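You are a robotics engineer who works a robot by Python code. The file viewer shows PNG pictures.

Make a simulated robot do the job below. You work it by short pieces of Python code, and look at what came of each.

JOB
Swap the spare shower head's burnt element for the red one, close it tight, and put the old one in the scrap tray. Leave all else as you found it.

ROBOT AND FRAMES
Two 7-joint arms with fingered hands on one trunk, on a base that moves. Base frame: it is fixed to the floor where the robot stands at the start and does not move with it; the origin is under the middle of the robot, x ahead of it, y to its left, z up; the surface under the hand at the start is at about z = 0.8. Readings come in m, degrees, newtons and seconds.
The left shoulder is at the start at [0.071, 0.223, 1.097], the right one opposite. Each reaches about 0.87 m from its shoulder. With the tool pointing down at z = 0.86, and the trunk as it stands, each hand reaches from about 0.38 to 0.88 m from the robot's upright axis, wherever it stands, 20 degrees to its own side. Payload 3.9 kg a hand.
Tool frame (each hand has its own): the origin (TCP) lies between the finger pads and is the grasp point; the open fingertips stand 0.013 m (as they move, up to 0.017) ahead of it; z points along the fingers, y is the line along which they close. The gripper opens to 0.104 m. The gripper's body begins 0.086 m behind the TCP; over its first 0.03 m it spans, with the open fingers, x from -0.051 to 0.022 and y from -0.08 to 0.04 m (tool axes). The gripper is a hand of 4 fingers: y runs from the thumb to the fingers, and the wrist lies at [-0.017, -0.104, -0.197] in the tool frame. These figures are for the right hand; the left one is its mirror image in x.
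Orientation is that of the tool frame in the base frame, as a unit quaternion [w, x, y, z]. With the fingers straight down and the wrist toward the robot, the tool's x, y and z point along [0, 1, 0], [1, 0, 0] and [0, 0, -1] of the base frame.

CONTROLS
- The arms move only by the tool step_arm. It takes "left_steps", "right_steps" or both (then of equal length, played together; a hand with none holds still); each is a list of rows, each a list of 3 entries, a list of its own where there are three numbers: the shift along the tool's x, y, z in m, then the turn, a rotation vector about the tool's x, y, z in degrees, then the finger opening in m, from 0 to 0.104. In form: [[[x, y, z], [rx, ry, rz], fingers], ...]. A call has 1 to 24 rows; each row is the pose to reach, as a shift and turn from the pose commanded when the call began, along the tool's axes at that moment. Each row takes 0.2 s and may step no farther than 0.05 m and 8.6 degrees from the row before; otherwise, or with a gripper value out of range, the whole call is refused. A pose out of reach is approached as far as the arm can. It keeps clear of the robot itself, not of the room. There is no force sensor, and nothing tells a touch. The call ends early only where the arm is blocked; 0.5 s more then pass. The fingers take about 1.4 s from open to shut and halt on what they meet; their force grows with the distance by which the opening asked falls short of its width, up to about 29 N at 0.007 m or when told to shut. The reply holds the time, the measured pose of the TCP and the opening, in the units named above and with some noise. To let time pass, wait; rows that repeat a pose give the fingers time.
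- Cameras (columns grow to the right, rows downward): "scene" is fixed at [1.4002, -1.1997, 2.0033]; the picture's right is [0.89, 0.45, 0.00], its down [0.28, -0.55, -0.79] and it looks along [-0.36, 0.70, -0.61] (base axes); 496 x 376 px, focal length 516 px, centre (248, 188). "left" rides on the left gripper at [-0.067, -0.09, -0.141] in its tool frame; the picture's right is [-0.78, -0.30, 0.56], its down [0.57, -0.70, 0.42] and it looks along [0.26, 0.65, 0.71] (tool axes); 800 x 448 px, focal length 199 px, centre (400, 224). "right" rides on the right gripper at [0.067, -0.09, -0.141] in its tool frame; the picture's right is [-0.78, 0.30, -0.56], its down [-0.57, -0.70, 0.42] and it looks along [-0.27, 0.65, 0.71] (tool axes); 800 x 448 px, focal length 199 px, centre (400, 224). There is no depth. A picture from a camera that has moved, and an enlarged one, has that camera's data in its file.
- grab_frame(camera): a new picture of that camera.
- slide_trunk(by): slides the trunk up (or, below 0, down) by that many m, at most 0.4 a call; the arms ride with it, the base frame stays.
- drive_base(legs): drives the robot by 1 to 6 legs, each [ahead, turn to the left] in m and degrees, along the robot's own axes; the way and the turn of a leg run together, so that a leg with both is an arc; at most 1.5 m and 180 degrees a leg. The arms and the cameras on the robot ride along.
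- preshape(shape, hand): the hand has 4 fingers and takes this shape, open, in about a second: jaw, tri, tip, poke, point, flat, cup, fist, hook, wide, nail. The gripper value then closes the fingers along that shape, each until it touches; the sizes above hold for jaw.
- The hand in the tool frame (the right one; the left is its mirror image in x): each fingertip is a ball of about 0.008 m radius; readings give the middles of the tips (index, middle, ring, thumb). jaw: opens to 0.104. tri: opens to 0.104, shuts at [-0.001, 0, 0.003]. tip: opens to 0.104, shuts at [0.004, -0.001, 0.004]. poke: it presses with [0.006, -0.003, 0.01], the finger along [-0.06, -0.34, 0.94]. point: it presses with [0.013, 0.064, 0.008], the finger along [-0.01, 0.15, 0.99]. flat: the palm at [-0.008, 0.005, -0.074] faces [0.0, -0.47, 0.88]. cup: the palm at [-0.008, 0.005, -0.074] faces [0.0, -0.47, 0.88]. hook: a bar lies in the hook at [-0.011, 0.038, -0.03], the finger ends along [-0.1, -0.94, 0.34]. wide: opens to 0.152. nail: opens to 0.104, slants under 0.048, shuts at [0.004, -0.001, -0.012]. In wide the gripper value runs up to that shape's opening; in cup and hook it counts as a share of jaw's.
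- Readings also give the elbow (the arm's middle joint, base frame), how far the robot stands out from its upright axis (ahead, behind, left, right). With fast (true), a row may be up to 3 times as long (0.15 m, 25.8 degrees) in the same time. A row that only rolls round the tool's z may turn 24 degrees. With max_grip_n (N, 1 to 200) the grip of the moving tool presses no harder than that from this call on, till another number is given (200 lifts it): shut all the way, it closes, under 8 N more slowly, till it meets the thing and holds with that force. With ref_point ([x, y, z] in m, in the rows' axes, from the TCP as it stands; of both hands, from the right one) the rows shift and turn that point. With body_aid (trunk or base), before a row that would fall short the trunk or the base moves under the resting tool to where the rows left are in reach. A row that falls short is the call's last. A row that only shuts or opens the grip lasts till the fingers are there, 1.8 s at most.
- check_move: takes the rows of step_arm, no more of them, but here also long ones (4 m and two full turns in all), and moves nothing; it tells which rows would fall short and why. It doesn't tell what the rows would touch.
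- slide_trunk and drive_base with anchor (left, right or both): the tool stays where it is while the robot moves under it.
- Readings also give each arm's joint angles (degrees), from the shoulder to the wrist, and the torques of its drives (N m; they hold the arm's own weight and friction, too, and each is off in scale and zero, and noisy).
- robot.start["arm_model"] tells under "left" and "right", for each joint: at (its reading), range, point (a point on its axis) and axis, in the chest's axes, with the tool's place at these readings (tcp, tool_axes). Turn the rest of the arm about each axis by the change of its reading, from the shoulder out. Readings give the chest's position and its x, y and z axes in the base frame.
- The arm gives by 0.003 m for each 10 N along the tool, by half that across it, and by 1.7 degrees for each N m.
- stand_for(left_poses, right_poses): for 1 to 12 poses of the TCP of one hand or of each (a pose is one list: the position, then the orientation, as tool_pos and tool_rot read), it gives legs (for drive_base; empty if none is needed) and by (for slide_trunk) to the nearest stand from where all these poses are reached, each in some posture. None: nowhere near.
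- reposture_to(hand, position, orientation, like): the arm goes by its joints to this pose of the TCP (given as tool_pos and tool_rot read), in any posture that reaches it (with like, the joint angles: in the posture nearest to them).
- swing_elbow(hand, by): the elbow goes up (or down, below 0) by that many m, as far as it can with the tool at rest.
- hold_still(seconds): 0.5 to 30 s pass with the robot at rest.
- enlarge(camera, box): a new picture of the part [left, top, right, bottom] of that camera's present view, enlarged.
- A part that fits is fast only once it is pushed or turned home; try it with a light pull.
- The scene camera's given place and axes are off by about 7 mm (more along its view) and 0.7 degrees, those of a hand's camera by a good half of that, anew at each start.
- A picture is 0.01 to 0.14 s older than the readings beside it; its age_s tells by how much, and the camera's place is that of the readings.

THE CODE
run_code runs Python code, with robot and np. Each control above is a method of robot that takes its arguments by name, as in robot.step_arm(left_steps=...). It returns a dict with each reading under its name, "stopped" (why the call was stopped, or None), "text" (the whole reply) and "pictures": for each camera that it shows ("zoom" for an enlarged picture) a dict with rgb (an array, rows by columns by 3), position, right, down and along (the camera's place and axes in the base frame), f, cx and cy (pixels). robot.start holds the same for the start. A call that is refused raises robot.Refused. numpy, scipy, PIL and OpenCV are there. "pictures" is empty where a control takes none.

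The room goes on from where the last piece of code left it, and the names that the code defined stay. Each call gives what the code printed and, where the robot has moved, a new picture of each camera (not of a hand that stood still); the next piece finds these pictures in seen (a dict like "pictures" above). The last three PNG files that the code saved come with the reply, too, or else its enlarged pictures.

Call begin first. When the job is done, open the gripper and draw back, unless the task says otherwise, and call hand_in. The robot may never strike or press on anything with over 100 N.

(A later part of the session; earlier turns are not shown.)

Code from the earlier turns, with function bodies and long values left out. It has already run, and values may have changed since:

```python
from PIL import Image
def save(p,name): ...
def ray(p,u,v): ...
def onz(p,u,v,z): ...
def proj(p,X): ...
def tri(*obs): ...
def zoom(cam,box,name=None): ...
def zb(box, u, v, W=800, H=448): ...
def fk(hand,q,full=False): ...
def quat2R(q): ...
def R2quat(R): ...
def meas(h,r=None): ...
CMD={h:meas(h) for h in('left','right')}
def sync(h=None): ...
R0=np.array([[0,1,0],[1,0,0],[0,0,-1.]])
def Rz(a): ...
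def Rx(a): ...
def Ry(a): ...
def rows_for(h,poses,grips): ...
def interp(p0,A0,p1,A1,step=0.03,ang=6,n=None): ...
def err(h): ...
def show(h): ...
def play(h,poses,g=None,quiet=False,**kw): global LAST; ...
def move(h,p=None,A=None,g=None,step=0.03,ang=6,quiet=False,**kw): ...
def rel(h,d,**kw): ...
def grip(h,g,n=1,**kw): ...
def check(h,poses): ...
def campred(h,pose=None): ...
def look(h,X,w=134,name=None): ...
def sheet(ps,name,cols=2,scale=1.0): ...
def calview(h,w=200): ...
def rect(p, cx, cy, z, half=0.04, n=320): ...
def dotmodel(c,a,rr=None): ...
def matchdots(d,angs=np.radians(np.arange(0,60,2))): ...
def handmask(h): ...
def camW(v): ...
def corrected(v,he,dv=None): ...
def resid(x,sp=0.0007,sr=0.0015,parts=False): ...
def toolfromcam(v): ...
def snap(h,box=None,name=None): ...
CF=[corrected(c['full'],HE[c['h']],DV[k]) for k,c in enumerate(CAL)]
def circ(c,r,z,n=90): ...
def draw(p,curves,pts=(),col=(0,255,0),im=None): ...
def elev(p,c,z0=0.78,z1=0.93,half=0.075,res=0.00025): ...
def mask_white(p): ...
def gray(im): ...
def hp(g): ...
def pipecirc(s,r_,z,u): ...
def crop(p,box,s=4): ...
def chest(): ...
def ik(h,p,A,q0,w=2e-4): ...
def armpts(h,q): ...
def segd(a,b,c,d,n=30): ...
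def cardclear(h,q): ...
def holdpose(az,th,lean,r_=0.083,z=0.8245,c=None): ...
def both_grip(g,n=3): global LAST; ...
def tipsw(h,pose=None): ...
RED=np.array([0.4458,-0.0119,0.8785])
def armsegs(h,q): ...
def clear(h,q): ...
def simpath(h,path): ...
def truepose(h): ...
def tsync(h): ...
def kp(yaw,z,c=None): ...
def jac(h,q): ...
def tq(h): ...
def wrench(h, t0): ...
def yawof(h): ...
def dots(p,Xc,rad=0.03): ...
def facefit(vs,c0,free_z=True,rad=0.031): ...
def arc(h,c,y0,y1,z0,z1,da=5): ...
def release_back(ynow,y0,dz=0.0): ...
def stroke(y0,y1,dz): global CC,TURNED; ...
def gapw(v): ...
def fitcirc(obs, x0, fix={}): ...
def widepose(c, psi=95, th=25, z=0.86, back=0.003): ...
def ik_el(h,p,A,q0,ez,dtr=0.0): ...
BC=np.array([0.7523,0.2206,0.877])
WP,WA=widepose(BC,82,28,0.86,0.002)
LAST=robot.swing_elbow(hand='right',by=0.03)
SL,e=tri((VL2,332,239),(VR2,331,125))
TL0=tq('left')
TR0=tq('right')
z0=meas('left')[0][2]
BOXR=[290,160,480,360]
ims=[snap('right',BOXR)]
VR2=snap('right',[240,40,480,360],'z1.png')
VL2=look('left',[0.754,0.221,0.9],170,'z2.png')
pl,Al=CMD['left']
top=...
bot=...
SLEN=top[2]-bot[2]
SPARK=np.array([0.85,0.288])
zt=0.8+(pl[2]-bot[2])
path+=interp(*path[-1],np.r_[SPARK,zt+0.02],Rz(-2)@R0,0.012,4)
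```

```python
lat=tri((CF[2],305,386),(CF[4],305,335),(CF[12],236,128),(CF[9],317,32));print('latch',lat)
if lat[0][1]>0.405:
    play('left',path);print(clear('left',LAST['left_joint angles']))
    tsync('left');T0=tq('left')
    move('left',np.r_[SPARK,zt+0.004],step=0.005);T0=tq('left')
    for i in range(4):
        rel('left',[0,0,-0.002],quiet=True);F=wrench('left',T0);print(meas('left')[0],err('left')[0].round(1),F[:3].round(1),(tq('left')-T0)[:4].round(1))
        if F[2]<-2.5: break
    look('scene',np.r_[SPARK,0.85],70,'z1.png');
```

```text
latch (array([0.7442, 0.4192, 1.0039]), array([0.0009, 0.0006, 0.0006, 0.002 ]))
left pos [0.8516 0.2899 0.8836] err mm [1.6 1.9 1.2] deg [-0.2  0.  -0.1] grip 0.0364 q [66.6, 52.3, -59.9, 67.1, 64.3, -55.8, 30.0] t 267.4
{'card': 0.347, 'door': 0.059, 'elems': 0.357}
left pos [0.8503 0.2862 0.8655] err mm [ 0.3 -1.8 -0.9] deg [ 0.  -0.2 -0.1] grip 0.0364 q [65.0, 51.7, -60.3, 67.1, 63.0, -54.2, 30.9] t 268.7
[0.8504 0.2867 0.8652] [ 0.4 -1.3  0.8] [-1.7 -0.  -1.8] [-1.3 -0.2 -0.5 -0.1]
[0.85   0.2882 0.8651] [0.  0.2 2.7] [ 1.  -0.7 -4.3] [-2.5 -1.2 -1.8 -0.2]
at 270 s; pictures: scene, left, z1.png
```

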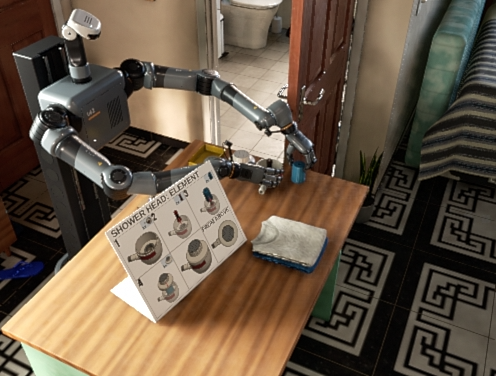

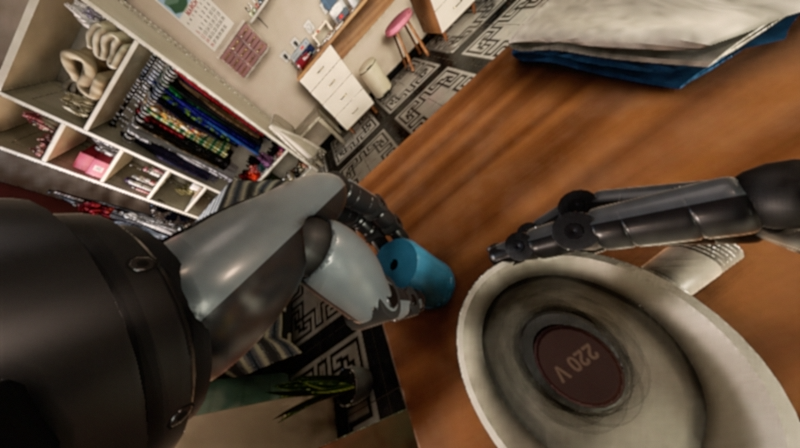

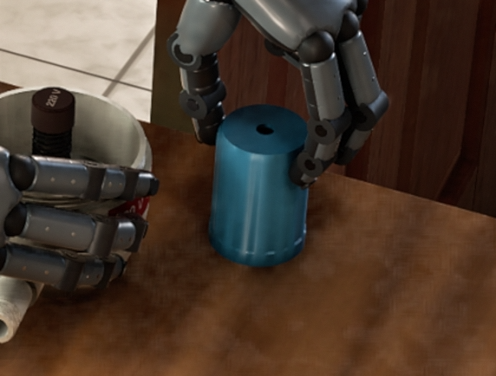

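```python
rel('left',[0,0,0.0015],quiet=True)
VE0=snap('left',[440,235,800,448])
play('left',[CMD['left']]*7,[0.038,0.042,0.046,0.05,0.054,0.06,0.068])
rel('left',[0,0,0.045],step=0.008)
VE1=look('left',[0.754,0.221,0.87],260,'z1.png');VR2=snap('right',[320,190,450,330],'z2.png')
VS=look('left',np.r_[SPARK,0.86],150,'z3.png')
```

```text
left pos [0.8503 0.287  0.8646] err mm [ 0.3 -1.   0.7] deg [ 0.  -0.2 -0.1] grip 0.0665 q [64.9, 51.6, -60.2, 67.1, 62.8, -54.1, 30.9] t 273.3
left pos [0.8507 0.2858 0.9095] err mm [ 0.7 -2.2  0.6] deg [ 0.  -0.2 -0.1] grip 0.0665 q [68.0, 53.0, -58.2, 68.0, 64.7, -58.7, 29.6] t 275.0
at 275 s; pictures: scene, left, z1.png, z2.png, z3.png
```

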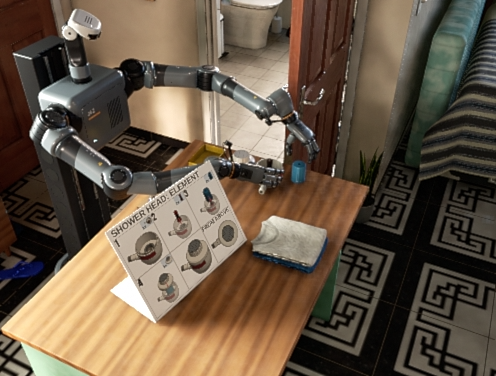

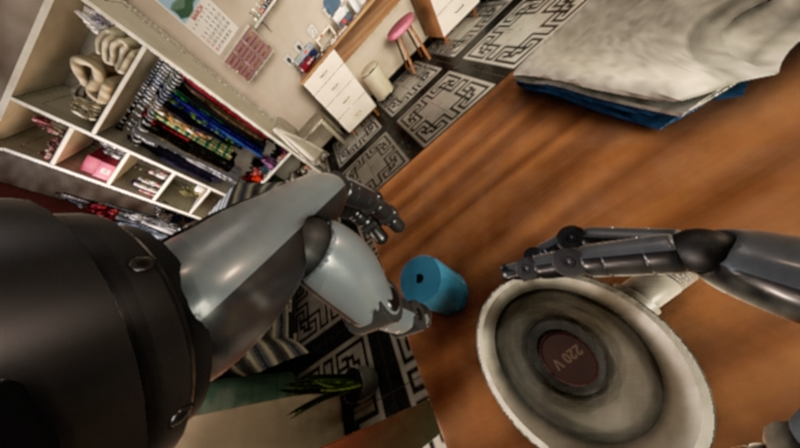

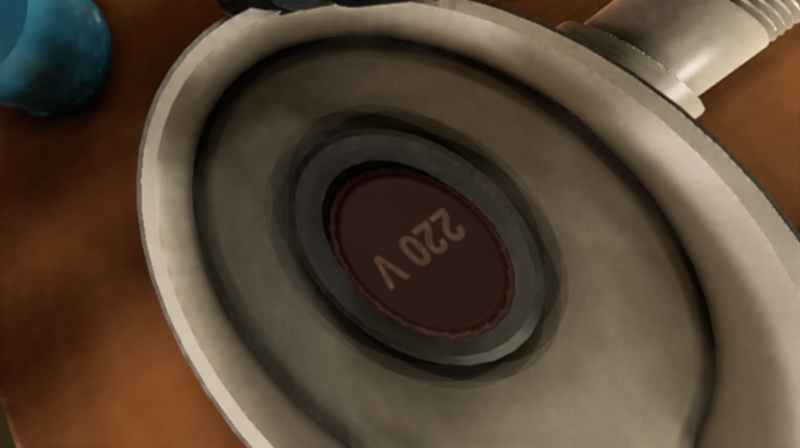

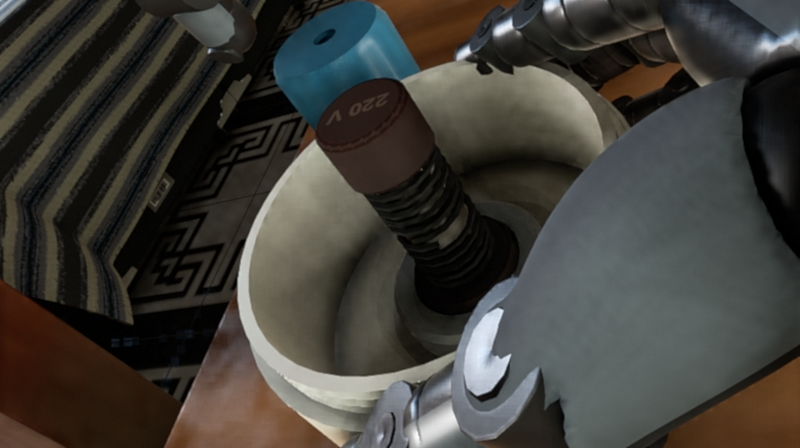

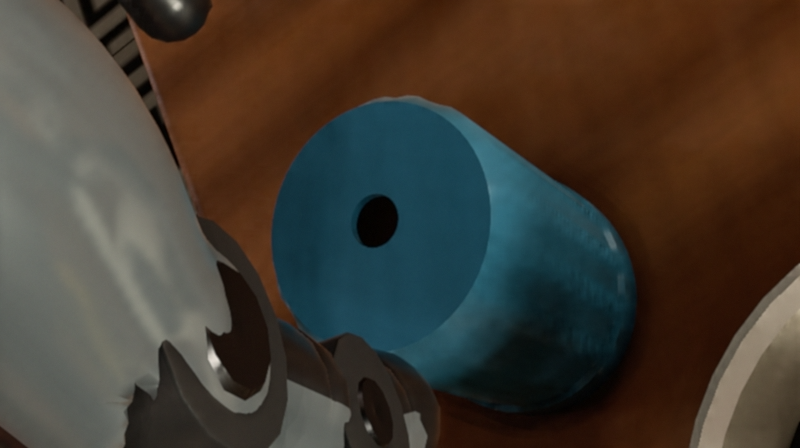

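```python
SLP,e=tri((VS,375,220),(VR2,324,37));print('sleeve parked',SLP,e)
ET=fitcirc([(VE1,[(338,215),(352,182),(390,172),(440,190),(490,235),(510,285),(495,318),(460,330),(410,315),(360,270)]),(VR2,[(318,130),(335,98),(375,80),(398,84),(397,103),(370,130),(340,145)])],[0.754,0.221,0.895,0.012])
print('0 digit',tri((VE1,412,249),(VR2,355,109)))
ETo=fitcirc([(VE1,[(329,210),(348,173),(385,166),(445,183),(497,230),(516,288),(500,325),(462,338),(405,321),(352,272)])],ET,{2:ET[2]-0.0015})
EB=fitcirc([(VR2,[(352,187),(365,193),(400,185),(425,165),(435,148)])],[ET[0],ET[1],0.88,0.0125],{0:ET[0],1:ET[1],3:ETo[3]})
SK=fitcirc([(VE1,[(297,200),(320,147),(365,129),(440,145),(510,200),(543,280),(525,335),(475,354),(400,338),(330,280)]),(VR2,[(396,290),(402,262),(480,203),(510,203),(535,222),(420,335),(403,315)])],[ET[0],ET[1],0.845,0.02])
OLDTOP=ET.copy();VR_OLD=VR2
Image.fromarray(draw(VR2,[circ(ET,ET[3],ET[2]),circ(EB,EB[3],EB[2]),circ(SK,SK[3],SK[2]),circ(ET,0.0495,0.877)])).save('z1.png')
Image.fromarray(draw(VE1,[circ(ET,ET[3],ET[2]),circ(SK,SK[3],SK[2]),circ(ET,0.0495,0.877)])).save('z2.png')
```

```text
sleeve parked [0.8481 0.2881 0.8741] [0. 0.]
circle [0.7556 0.2231 0.9036 0.0103] rms 2.59
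0 digit (array([0.7557, 0.224 , 0.9038]), array([0., 0.]))
circle [0.7558 0.2231 0.9021 0.0115] rms 2.5
circle [0.7556 0.2231 0.8772 0.0115] rms 14.51
circle [0.7555 0.2224 0.845  0.0214] rms 2.19
at 275 s; pictures: z1.png, z2.png
```

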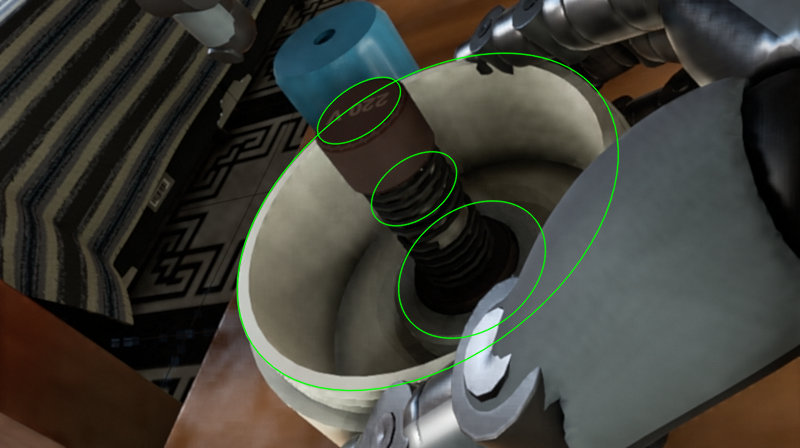

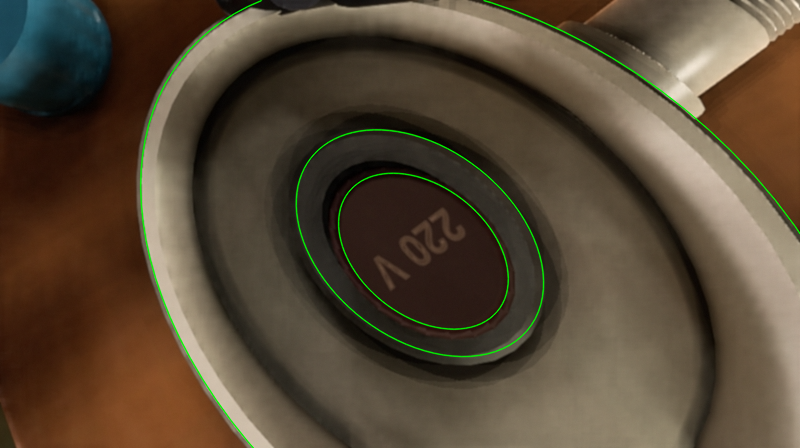

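```python
tsync('left')
path=interp(*CMD['left'],np.r_[SPARK,0.95],CMD['left'][1],0.015,4);path+=interp(*path[-1],*kp(-20,0.95,ET),0.015,4);path+=interp(*path[-1],*kp(-20,0.925,ET),0.01,4)
simpath('left',path)
play('left',path,0.044)
tsync('left');print(CMD['left'][0]-ET[:3])
VL2=look('left',ET[:3]-[0,0,0.01],120,'z1.png');VR2=snap('right',[290,130,470,330],'z2.png')
```

```text
left min clearance {'card': 0.263, 'door': 0.06, 'elems': 0.36} ik err 0.000 end q [ 61.  66. -54.  98.  70. -60.  26.]
left pos [0.7557 0.2236 0.924 ] err mm [ 0.1  0.5 -1. ] deg [0.1 0.1 0. ] grip 0.0441 q [59.2, 65.6, -52.6, 98.0, 68.8, -60.1, 26.5] t 278.3
[0.0007 0.0002 0.0204]
at 278 s; pictures: scene, left, z1.png, z2.png
```

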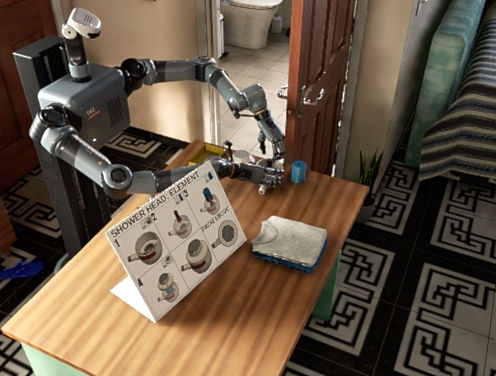

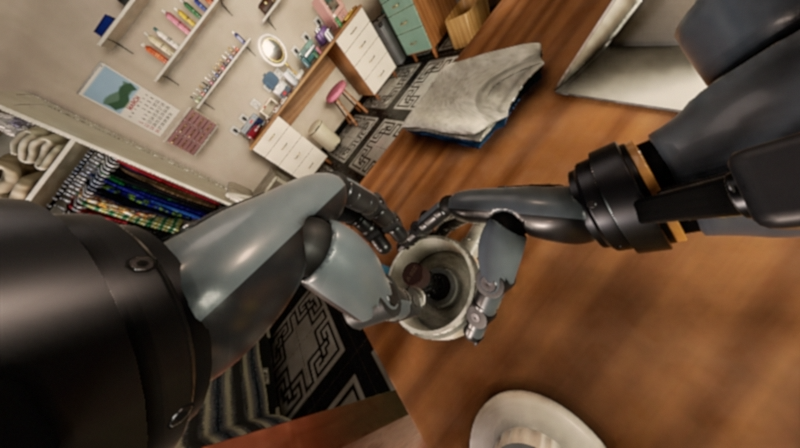

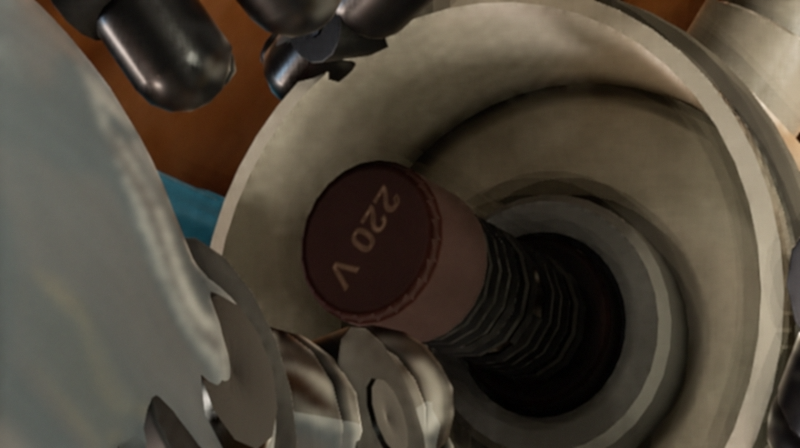

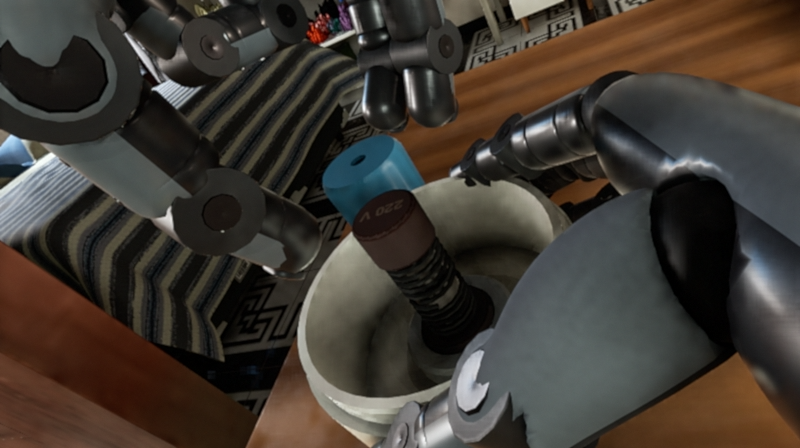

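```python
ET2=fitcirc([(VL2,[(306,245),(330,190),(380,163),(418,185),(432,235),(410,295),(365,313),(322,292)])],ET,{2:ET[2],3:ET[3]})
c=(ET[:3]+ET2[:3])/2
move('left',*kp(-20,0.8975,c),step=0.007)
play('left',[CMD['left']]*4,[0.034,0.028,0.022,0.018],max_grip_n=20)
grip('left',0.0,2)
print(LAST['left_fingertips'])
TL0=tq('left');TR0=tq('right');z0=meas('left')[0][2]
ims=[snap('right',[290,130,470,330])]
for i in range(4):
    rel('left',[0,0,0.004],step=0.002,quiet=True)
    print(i,'dz',((meas('left')[0][2]-z0)*1000).round(1),'err',err('left')[0].round(1),'F',wrench('left',TL0)[:3].round(1),wrench('right',TR0)[:3].round(1),(tq('left')-TL0)[:4].round(1),LAST['left_grip_width'],meas('right')[0])
    if i in(1,3): ims.append(snap('right',[290,130,470,330]))
ims.append(look('left',CMD['left'][0]-[0,0,0.02],130))
sheet(ims,'z1.png')
```

```text
circle [0.755  0.2239 0.9036 0.0103] rms 1.65
left pos [0.7548 0.2243 0.8975] err mm [-0.5  0.8  0. ] deg [0.1 0.1 0. ] grip 0.0441 q [56.7, 65.1, -53.4, 98.0, 66.6, -57.7, 27.0] t 279.6
left pos [0.7544 0.2241 0.8977] err mm [-0.9  0.6  0.2] deg [0.1 0.1 0. ] grip 0.0188 q [56.7, 65.1, -53.4, 98.1, 66.6, -57.6, 27.1] t 281.7
left pos [0.7545 0.224  0.8979] err mm [-0.8  0.5  0.4] deg [0.1 0.1 0. ] grip 0.0169 q [56.7, 65.1, -53.4, 98.1, 66.6, -57.6, 27.1] t 282.6
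[[-0.0077, 0.0155, 0.0041], [0.0114, 0.0143, 0.0025], [0.0293, -0.0053, -0.0645], [0.0002, -0.0156, 0.0021]]
0 dz 2.0 err [-1.6 -0.4 -1.6] F [-0.2 -0.8  6. ] [ 5.7  2.4 -2. ] [3.4 0.5 2.7 0.6] 0.0169 [0.7521 0.2189 0.8588]
1 dz 7.9 err [0.4 0.6 0.3] F [-0.6 -1.3 -0.5] [ 2.  -0.9 -0.9] [-0.3 -0.8 -0.3  0.5] 0.0164 [0.75   0.2196 0.8597]
2 dz 11.5 err [ 0.2  0.9 -0.1] F [-3.2  0.3 -0. ] [ 2.8  1.3 -0.8] [-0.3  0.1  0.   0.5] 0.0158 [0.7501 0.2192 0.8597]
3 dz 15.9 err [-0.3  1.6  0.3] F [-0.5  0.   0.7] [0.9 0.2 0.2] [ 0.4 -0.  -0.1  0.2] 0.0158 [0.7503 0.2191 0.8596]
at 287 s; pictures: scene, left, z1.png
```

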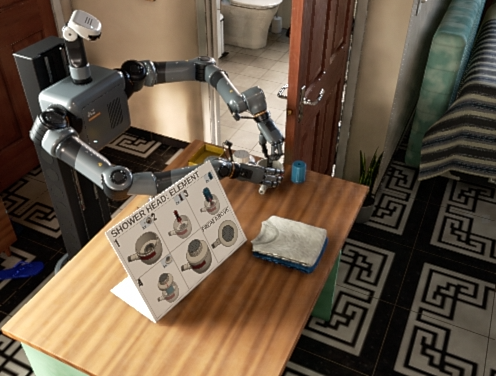

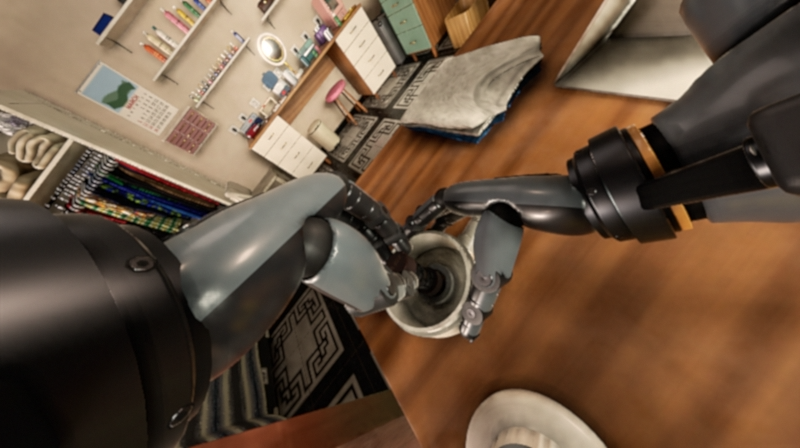

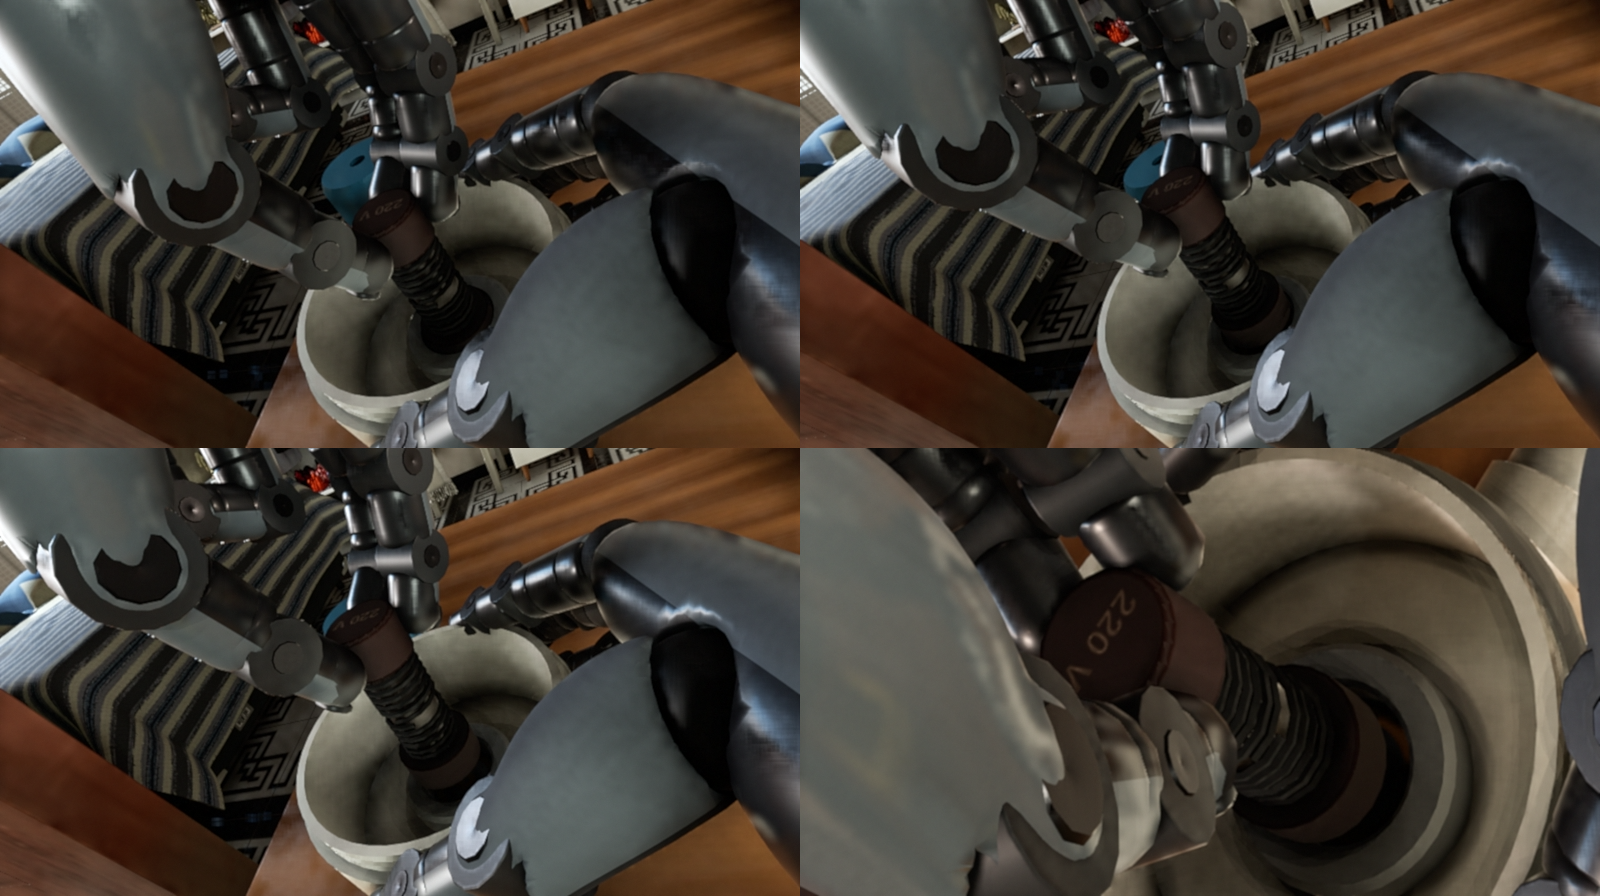

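```python
REF16=ims
rel('left',[0,0,0.05],step=0.008)
tsync('left');pl,Al=CMD['left'];print(pl)
VR2=snap('right',[250,90,470,330],'z1.png');VL2=look('left',pl-[0,0,0.04],130,'z2.png')
TRAY=np.array([0.479,0.229])
path=interp(*CMD['left'],np.r_[0.66,0.26,0.99],Rz(-30)@R0,0.02,4);path+=interp(*path[-1],np.r_[TRAY,0.97],Rz(-55)@R0,0.02,4);path+=interp(*path[-1],np.r_[TRAY,0.895],Rz(-55)@R0,0.012,4)
w=simpath('left',path);print(check('left',path+[(np.r_[TRAY,0.868],Rz(-55)@R0)]))
```

```text
left pos [0.7556 0.2236 0.9631] err mm [ 0.3  0.1 -0.4] deg [0.1 0.1 0. ] grip 0.0158 q [64.2, 67.5, -52.0, 98.0, 73.6, -63.8, 25.7] t 288.9
[0.7554 0.2238 0.9632]
left min clearance {'card': 0.267, 'door': 0.111, 'elems': 0.213} ik err 0.000 end q [ 12. 128. -16. 144. 132. -25. -28.]
every row is in reach
left fingertips at the last pose, as now bent (base frame): [[0.48, 0.212, 0.865], [0.496, 0.223, 0.866], [0.5, 0.25, 0.933], [0.469, 0.242, 0.867]]
at 289 s; pictures: scene, left, z1.png, z2.png
```

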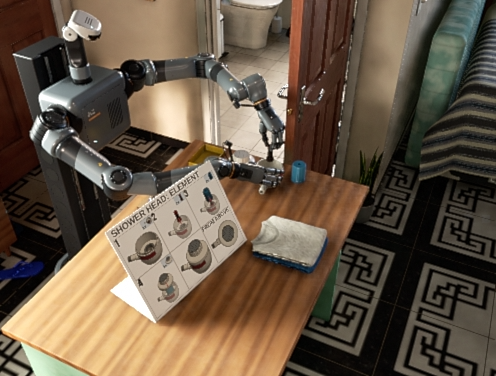

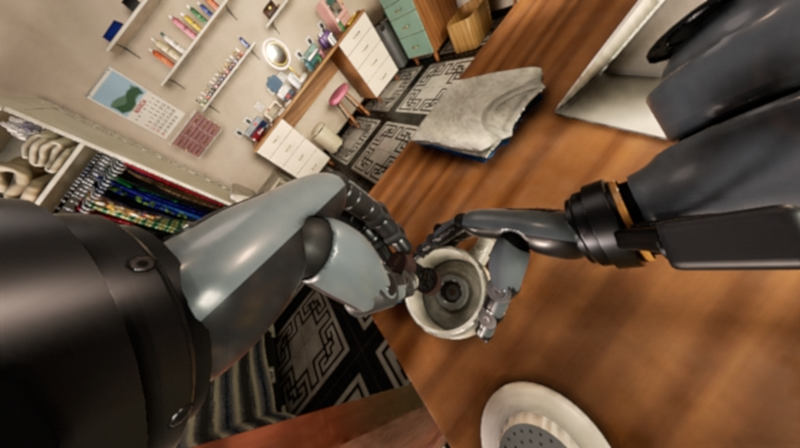

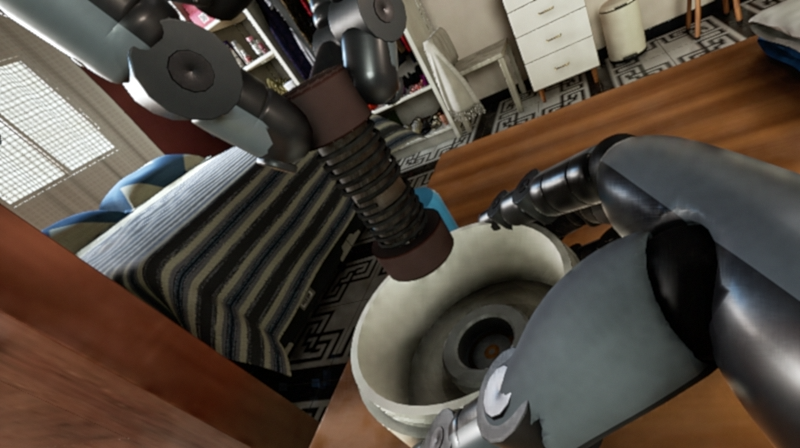

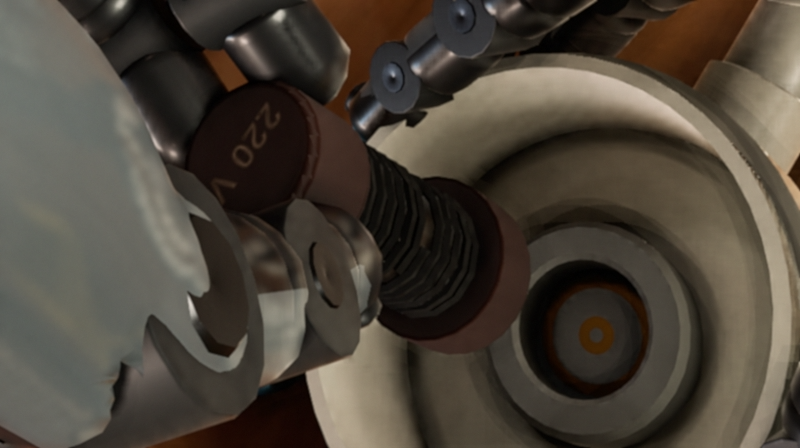

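```python
SKI=fitcirc([(VL2,[(522,325),(535,283),(580,260),(630,278),(651,330),(635,383),(590,401),(540,378)]),(VR2,[(457,352),(466,328),(492,317),(510,324),(470,370)])],[0.7555,0.2224,0.845,0.0145])
print('contact',tri((VL2,596,335),(VR2,492,351)))
EBot=fitcirc([(VL2,[(520,228),(529,270),(515,320),(480,349),(445,353)]),(VR2,[(385,272),(402,281),(430,272),(450,254),(452,238)])],[pl[0],pl[1],0.897,0.0135])
print(EBot[:3]-pl)
ELEN=pl[2]-EBot[2]
path=interp(*CMD['left'],np.r_[0.66,0.26,0.99],Rz(-30)@R0,0.02,4);path+=interp(*path[-1],np.r_[TRAY,0.97],Rz(-70)@R0,0.02,4);path+=interp(*path[-1],np.r_[TRAY,0.895],Rz(-70)@R0,0.012,4)
w=simpath('left',path);t=check('left',path+[(np.r_[TRAY,0.866],Rz(-70)@R0)]);print(t)
if 'every row' in t and min(w.values())>0.04:
    play('left',path);print(LAST['left_elbow'])
    look('scene',np.r_[TRAY,0.86],70,'z1.png');
```

```text
circle [0.755  0.2242 0.8439 0.0143] rms 1.03
contact (array([0.7562, 0.2247, 0.8343]), array([0., 0.]))
circle [0.756  0.2255 0.9015 0.0141] rms 1.31
[ 0.0006  0.0017 -0.0618]
left min clearance {'card': 0.267, 'door': 0.111, 'elems': 0.213} ik err 0.000 end q [ 42. 114. -44. 140. 128. -42. -40.]
every row is in reach
left fingertips at the last pose, as now bent (base frame): [[0.476, 0.212, 0.863], [0.494, 0.218, 0.864], [0.505, 0.244, 0.931], [0.473, 0.244, 0.865]]
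left pos [0.4779 0.2281 0.8956] err mm [-1.1 -0.9  0.6] deg [ 0.2 -0.1  0.2] grip 0.0148 q [39.2, 114.1, -41.7, 140.7, 127.9, -40.8, -40.1] t 294.2
[0.1715, 0.4921, 1.2108]
at 294 s; pictures: scene, left, z1.png
```

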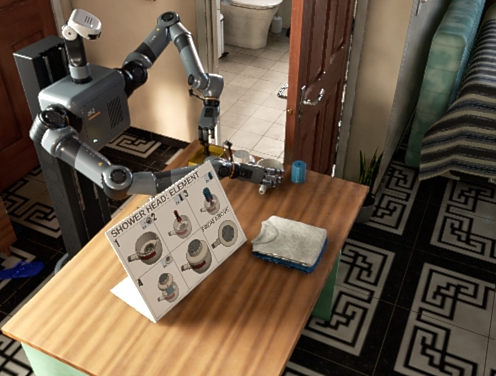

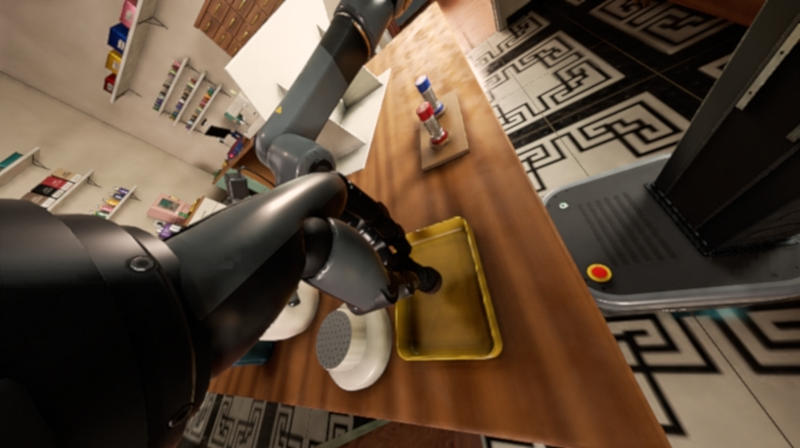

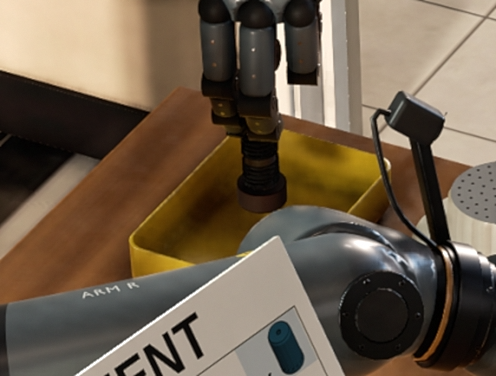

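```python
tsync('left')
move('left',np.r_[TRAY,0.872],step=0.006);T0=tq('left')
for i in range(6):
    rel('left',[0,0,-0.002],quiet=True);F=wrench('left',T0);print(meas('left')[0],CMD['left'][0][2].round(4),err('left')[0].round(1),F[:3].round(1),(tq('left')-T0).round(1))
    if F[2]<-3: break
look('left',CMD['left'][0]-[0,0,0.04],130,'z1.png');
```

```text
left pos [0.4784 0.2299 0.8707] err mm [-0.6  0.9 -1.3] deg [ 0.1 -0.   0.1] grip 0.0148 q [36.4, 111.5, -43.6, 140.4, 122.7, -38.4, -39.4] t 295.7
[0.4781 0.2297 0.8688] 0.87 [-0.9  0.7 -1.2] [-0.1 -0.1 -1. ] [-0.3  0.1 -0.2 -0.1 -0.1  0.1  0. ]
[0.4785 0.2286 0.8695] 0.868 [-0.5 -0.4  1.5] [ 0.8  0.  -2.8] [-0.7 -0.4 -0.9  0.1  0.1 -0.1 -0. ]
[0.479  0.2286 0.8692] 0.866 [ 0.  -0.4  3.2] [ 0.6  0.4 -5.3] [-1.4 -0.5 -1.7  0.2  0.1 -0.3 -0.1]
at 298 s; pictures: scene, left, z1.png
```

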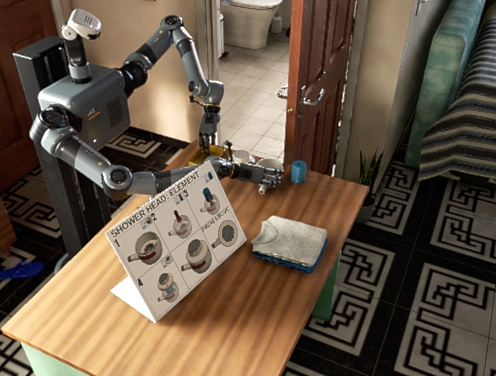

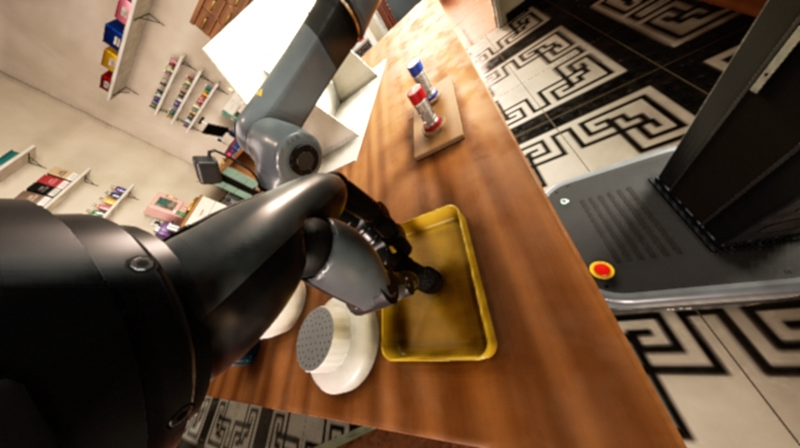

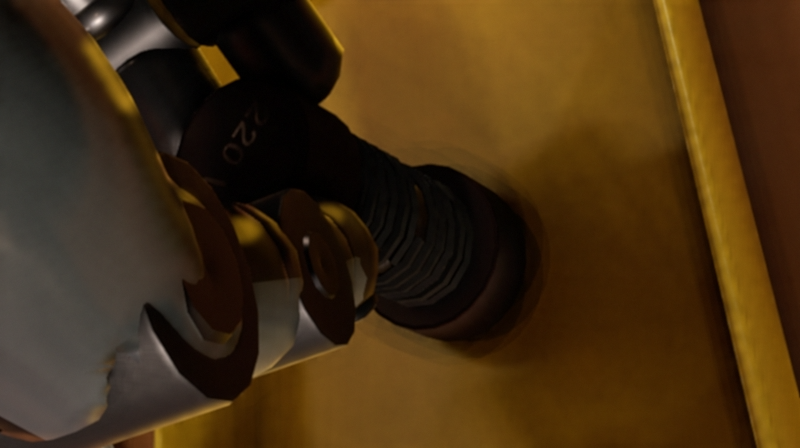

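```python
rel('left',[0,0,0.0025],quiet=True)
play('left',[CMD['left']]*7,[0.016,0.02,0.024,0.028,0.032,0.038,0.046])
rel('left',[0,0,0.09],step=0.01)
a=look('left',np.r_[TRAY,0.84],200)
VRED1=look('left',RED-[0,0,0.03],110,'z2.png')
play('right',[CMD['right']]*6,[0.098,0.104,0.11,0.117,0.125,0.135])
tsync('right')
pre=WP-WA[:,2]*0.085+[0,0,-0.005]
path=interp(*CMD['right'],pre,WA,0.012,4);w=simpath('right',path)
if min(w.values())>0.04: play('right',path)
print(LAST['right_elbow'],clear('right',LAST['right_joint angles']))
b=look('right',BC,200)
sheet([a,b],'z1.png')
```

```text
left pos [0.4792 0.2282 0.8681] err mm [ 0.2 -0.8 -0.4] deg [ 0.1 -0.   0.1] grip 0.0452 q [36.2, 111.0, -43.7, 140.3, 121.9, -38.3, -39.1] t 301.2
left pos [0.4773 0.2313 0.9592] err mm [-1.7  2.3  0.7] deg [ 0.1 -0.1  0.1] grip 0.0452 q [45.7, 119.1, -37.1, 138.8, 139.3, -48.1, -41.5] t 303.5
right pos [0.7507 0.22   0.8576] err mm [-1.4  0.6  2.1] deg [ 0.  -0.1 -0.1] grip 0.1341 q [63.1, 16.4, -58.7, 60.5, -142.3, 21.2, -81.9] t 305.9
right min clearance {'card': 0.074, 'door': 0.229, 'elems': 0.083} ik err 0.000 end q [  61.   32.  -58.   77. -135.   25.  -84.]
right pos [0.7413 0.1464 0.8946] err mm [-0.3  1.9 -0.3] deg [ 0.1 -0.  -0.2] grip 0.1346 q [60.9, 31.7, -58.0, 77.0, -135.7, 24.7, -83.1] t 307.7
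[0.4232, -0.304, 1.002] {'card': 0.075, 'door': 0.29, 'elems': 0.115}
at 308 s; pictures: scene, right, left, z2.png, z1.png
```

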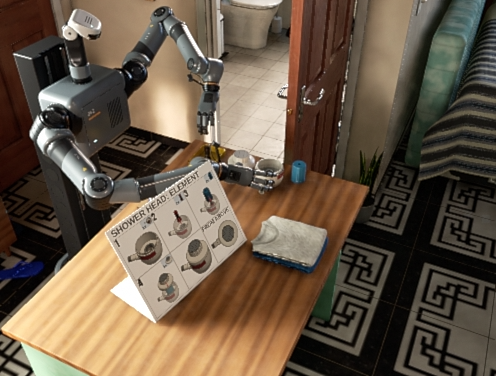

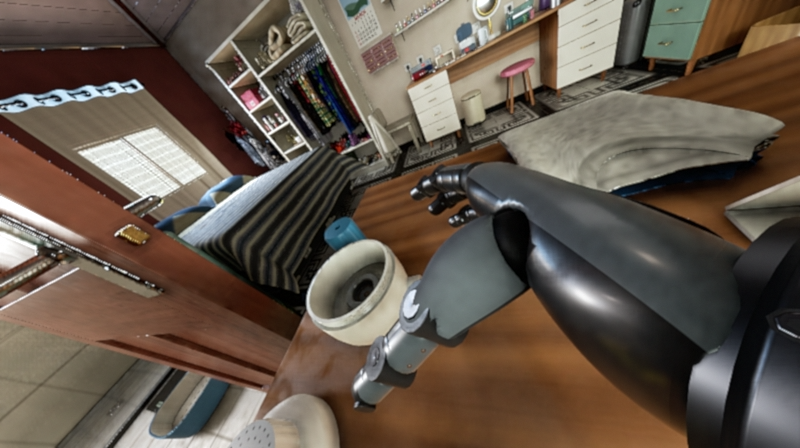

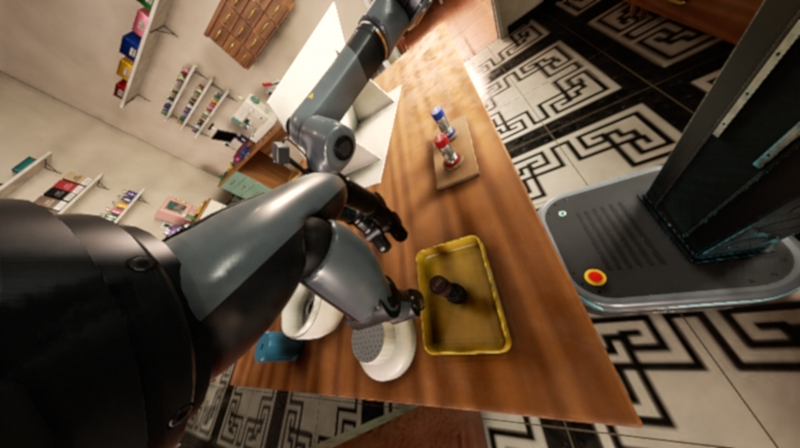

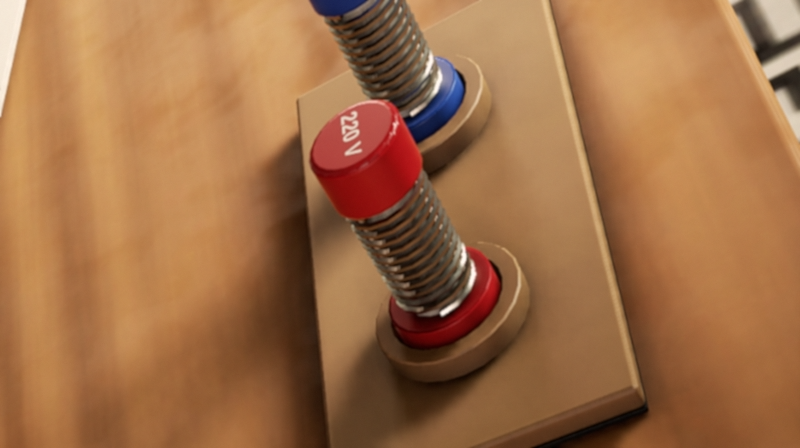

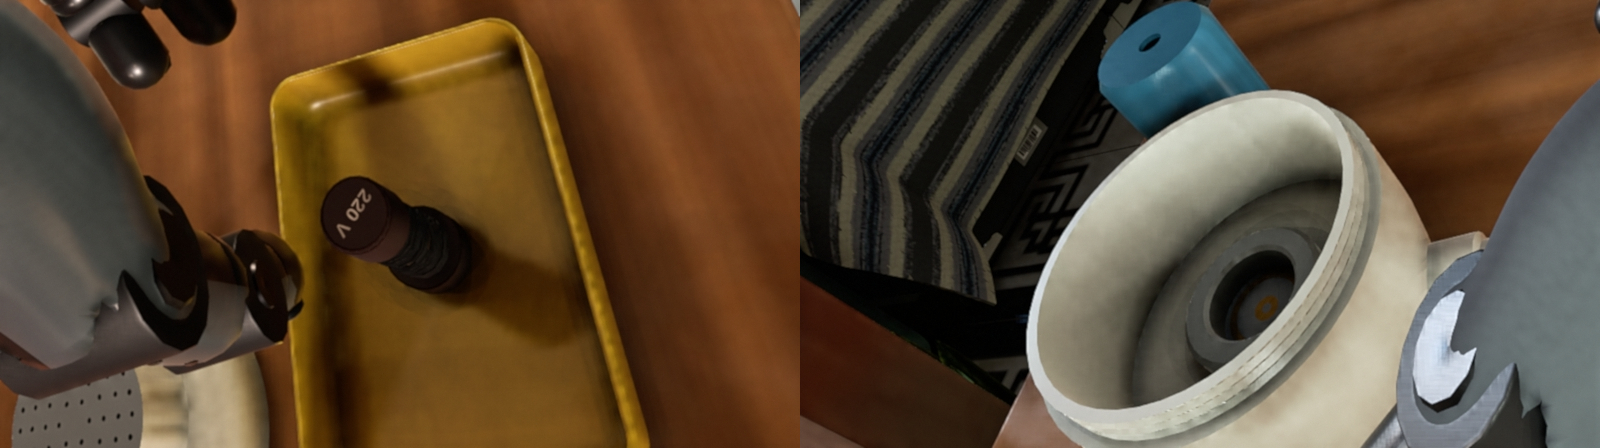

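```python
VBODY_R=b
def armsegs(h,q):
    pts,P,A=armpts(h,q)
    return [(pts[2],pts[3],0.06),(pts[3],pts[4],0.06),(pts[4],pts[5],0.045),(pts[5],pts[6],0.045),(pts[6],P-A[:,2]*0.07,0.045),(P-A[:,2]*0.07+A[:,1]*0.04,P+A[:,1]*0.05,0.04),(P-A[:,2]*0.07-A[:,1]*0.05,P-A[:,1]*0.05,0.02)]
def chain(h,wps,step=0.02,ang=4):
    cur=CMD[h];out=[]
    for p,A in wps:
        out+=interp(*cur,np.array(p,float),A,step,ang);cur=out[-1]
    return out
tsync('right')
path=chain('right',[([0.70,0.12,0.93],WA)]);w=simpath('right',path)
if min(w.values())>0.04: play('right',path)
LAST=robot.preshape(shape='tri',hand='right');grip('right',0.044,3);tsync('right')
path=chain('right',[([0.58,0.06,0.99],Rx(40)@R0),([0.48,-0.05,1.04],Rx(15)@R0),([0.44,-0.30,1.05],R0)])
w=simpath('right',path);t=check('right',path[::2]);print(t)
```

```text
right min clearance {'card': 0.076, 'door': 0.248, 'elems': 0.115} ik err 0.000 end q [  57.   40.  -54.   93. -138.   32.  -79.]
right pos [0.6989 0.1196 0.93  ] err mm [-1.1 -0.4  0. ] deg [-0.1  0.2  0.2] grip 0.1346 q [57.6, 40.2, -53.9, 92.7, -137.2, 32.1, -79.0] t 309.0
right pos [0.6992 0.1199 0.9297] err mm [-0.8 -0.1 -0.3] deg [0.  0.2 0.2] grip 0.0407 q [57.7, 40.2, -54.0, 92.5, -137.0, 32.0, -79.1] t 311.9
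right min clearance {'card': 0.069, 'door': 0.274, 'elems': 0.122} ik err 0.000 end q [  78.  145.  -63.  139.  -65.   56. -162.]
every row is in reach
right fingertips at the last pose, as now bent (base frame): [[0.469, -0.291, 1.044], [0.469, -0.311, 1.044], [0.433, -0.33, 1.102], [0.409, -0.3, 1.045]]
at 312 s; pictures: scene, right
```

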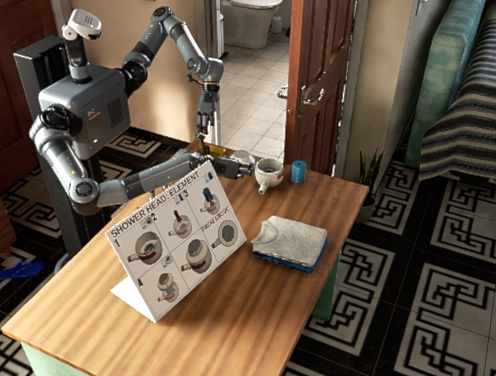

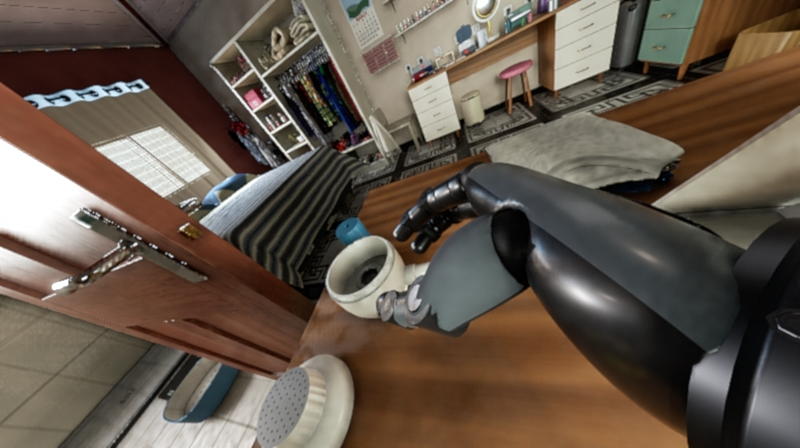

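```python
path=chain('right',[([0.58,0.06,0.99],Rx(40)@R0),([0.50,-0.05,1.03],Rx(25)@R0),([0.49,-0.21,1.03],Rx(20)@Rz(10)@R0)])
w=simpath('right',path);t=check('right',path[::2]);print(t)
if min(w.values())>0.04 and 'every row' in t:
    for i in range(0,len(path),8):
        if not play('right',path[i:i+8]): break
        print(clear('right',LAST['right_joint angles']),LAST['right_elbow'])
    VRED2=look('right',RED-[0,0,0.03],130,'z1.png')
```

```text
right min clearance {'card': 0.064, 'door': 0.274, 'elems': 0.12} ik err 0.000 end q [  66.  131.  -63.  136.  -52.   36. -168.]
every row is in reach
right fingertips at the last pose, as now bent (base frame): [[0.517, -0.196, 1.03], [0.521, -0.214, 1.023], [0.489, -0.258, 1.069], [0.46, -0.214, 1.024]]
right pos [0.5814 0.0592 0.99  ] err mm [ 1.4 -0.8  0. ] deg [ 0.2 -0.1 -0.1] grip 0.0408 q [67.7, 59.2, -52.5, 117.5, -118.0, 55.9, -88.9] t 314.1
{'card': 0.071, 'door': 0.334, 'elems': 0.137} [0.3852, -0.4107, 1.095]
right pos [ 0.4993 -0.0505  1.0293] err mm [-0.7 -0.5 -0.7] deg [ 0.2 -0.1 -0.2] grip 0.0408 q [68.6, 84.0, -42.2, 134.1, -98.1, 66.3, -98.7] t 316.2
{'card': 0.095, 'door': 0.464, 'elems': 0.129} [0.2952, -0.4748, 1.1586]
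right pos [ 0.4915 -0.1936  1.0283] err mm [ 0.4 -1.4 -1.7] deg [ 0.2 -0.3  0.1] grip 0.0408 q [59.2, 129.3, -55.2, 136.3, -53.8, 34.3, -162.3] t 318.3
{'card': 0.078, 'door': 0.595, 'elems': 0.162} [0.1013, -0.4676, 1.2443]
right pos [ 0.4906 -0.211   1.0283] err mm [ 0.6 -1.  -1.7] deg [ 0.3 -0.   0.1] grip 0.0408 q [63.8, 131.2, -62.2, 135.8, -51.0, 35.1, -169.5] t 319.0
{'card': 0.077, 'door': 0.612, 'elems': 0.171} [0.0839, -0.4683, 1.2447]
at 319 s; pictures: scene, right, z1.png
```

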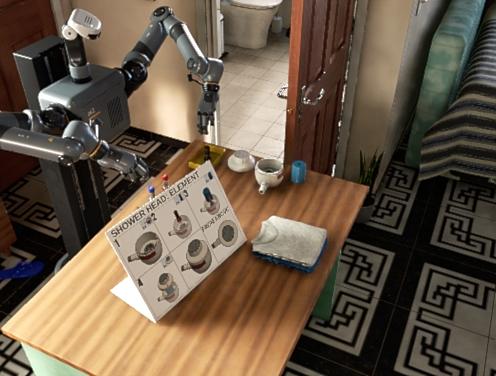

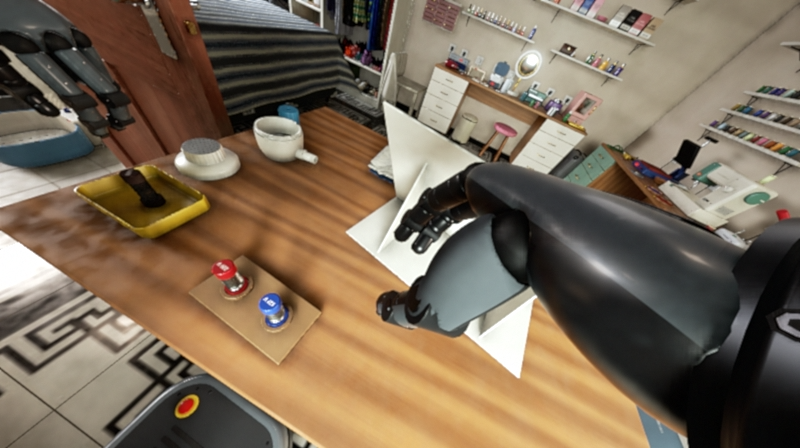

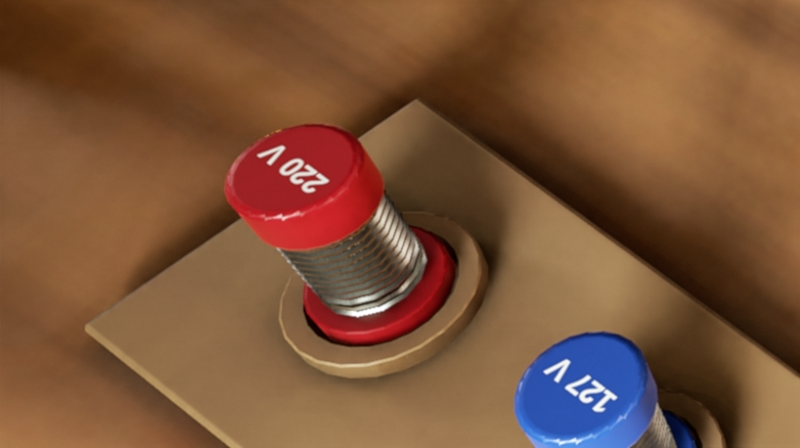

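```python
print('0 digit',tri((VRED1,350,134),(VRED2,291,168)))
RT=fitcirc([(VRED1,[(314,158),(330,122),(370,101),(390,108),(390,133),(360,160),(328,171)]),(VRED2,[(231,188),(250,152),(310,126),(345,135),(354,160),(330,197),(280,215),(245,209)])],[0.446,-0.012,0.8785,0.0103])
tsync('left')
path=chain('left',[([0.47,0.12,0.97],Rz(-65)@R0),(np.r_[RT[:2],0.96],Rz(-60)@R0),(np.r_[RT[:2],RT[2]+0.024],Rz(-60)@R0)])
def clearL(path):
    q=LAST['left_joint angles'];w=9;emax=0
    for p,A in path:
        q,e=ik('left',p,A,q);emax=max(emax,e);c=clear('left',q);w=min(w,c['card'],c['door'])
    print('left clr',w,'ik',round(emax,4),q.round(0));return w
w=clearL(path);t=check('left',path+[(np.r_[RT[:2],RT[2]-0.007],Rz(-60)@R0)]);print(t)
if w>0.04 and 'every row' in t:
    play('left',path,0.044);tsync('left');print(CMD['left'][0]-RT[:3])
    VL2=look('left',RT[:3]-[0,0,0.01],120,'z1.png');VR2=look('right',RT[:3],150,'z2.png')
```

```text
0 digit (array([ 0.4474, -0.011 ,  0.8803]), array([0.0006, 0.0006]))
circle [ 0.4472 -0.0113  0.8794  0.0102] rms 1.46
left clr 0.169 ik 0.1499 [  17.   11.  -37.  144.   29. -108.    5.]
left hand would fall short: row 11, 12, 17 (row 11: joint 2, 4 at its end (1 is at the shoulder); short by 0.01 m and 1.0 degrees; another posture of the arm reaches the last pose; with body_aid the robot looks for a place from which the rows are in reach)
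left fingertips at the last pose, as now bent (base frame): [[0.453, -0.043, 0.869], [0.472, -0.034, 0.87], [0.469, 0.009, 0.927], [0.431, 0.015, 0.871]]
at 319 s; pictures: scene
```

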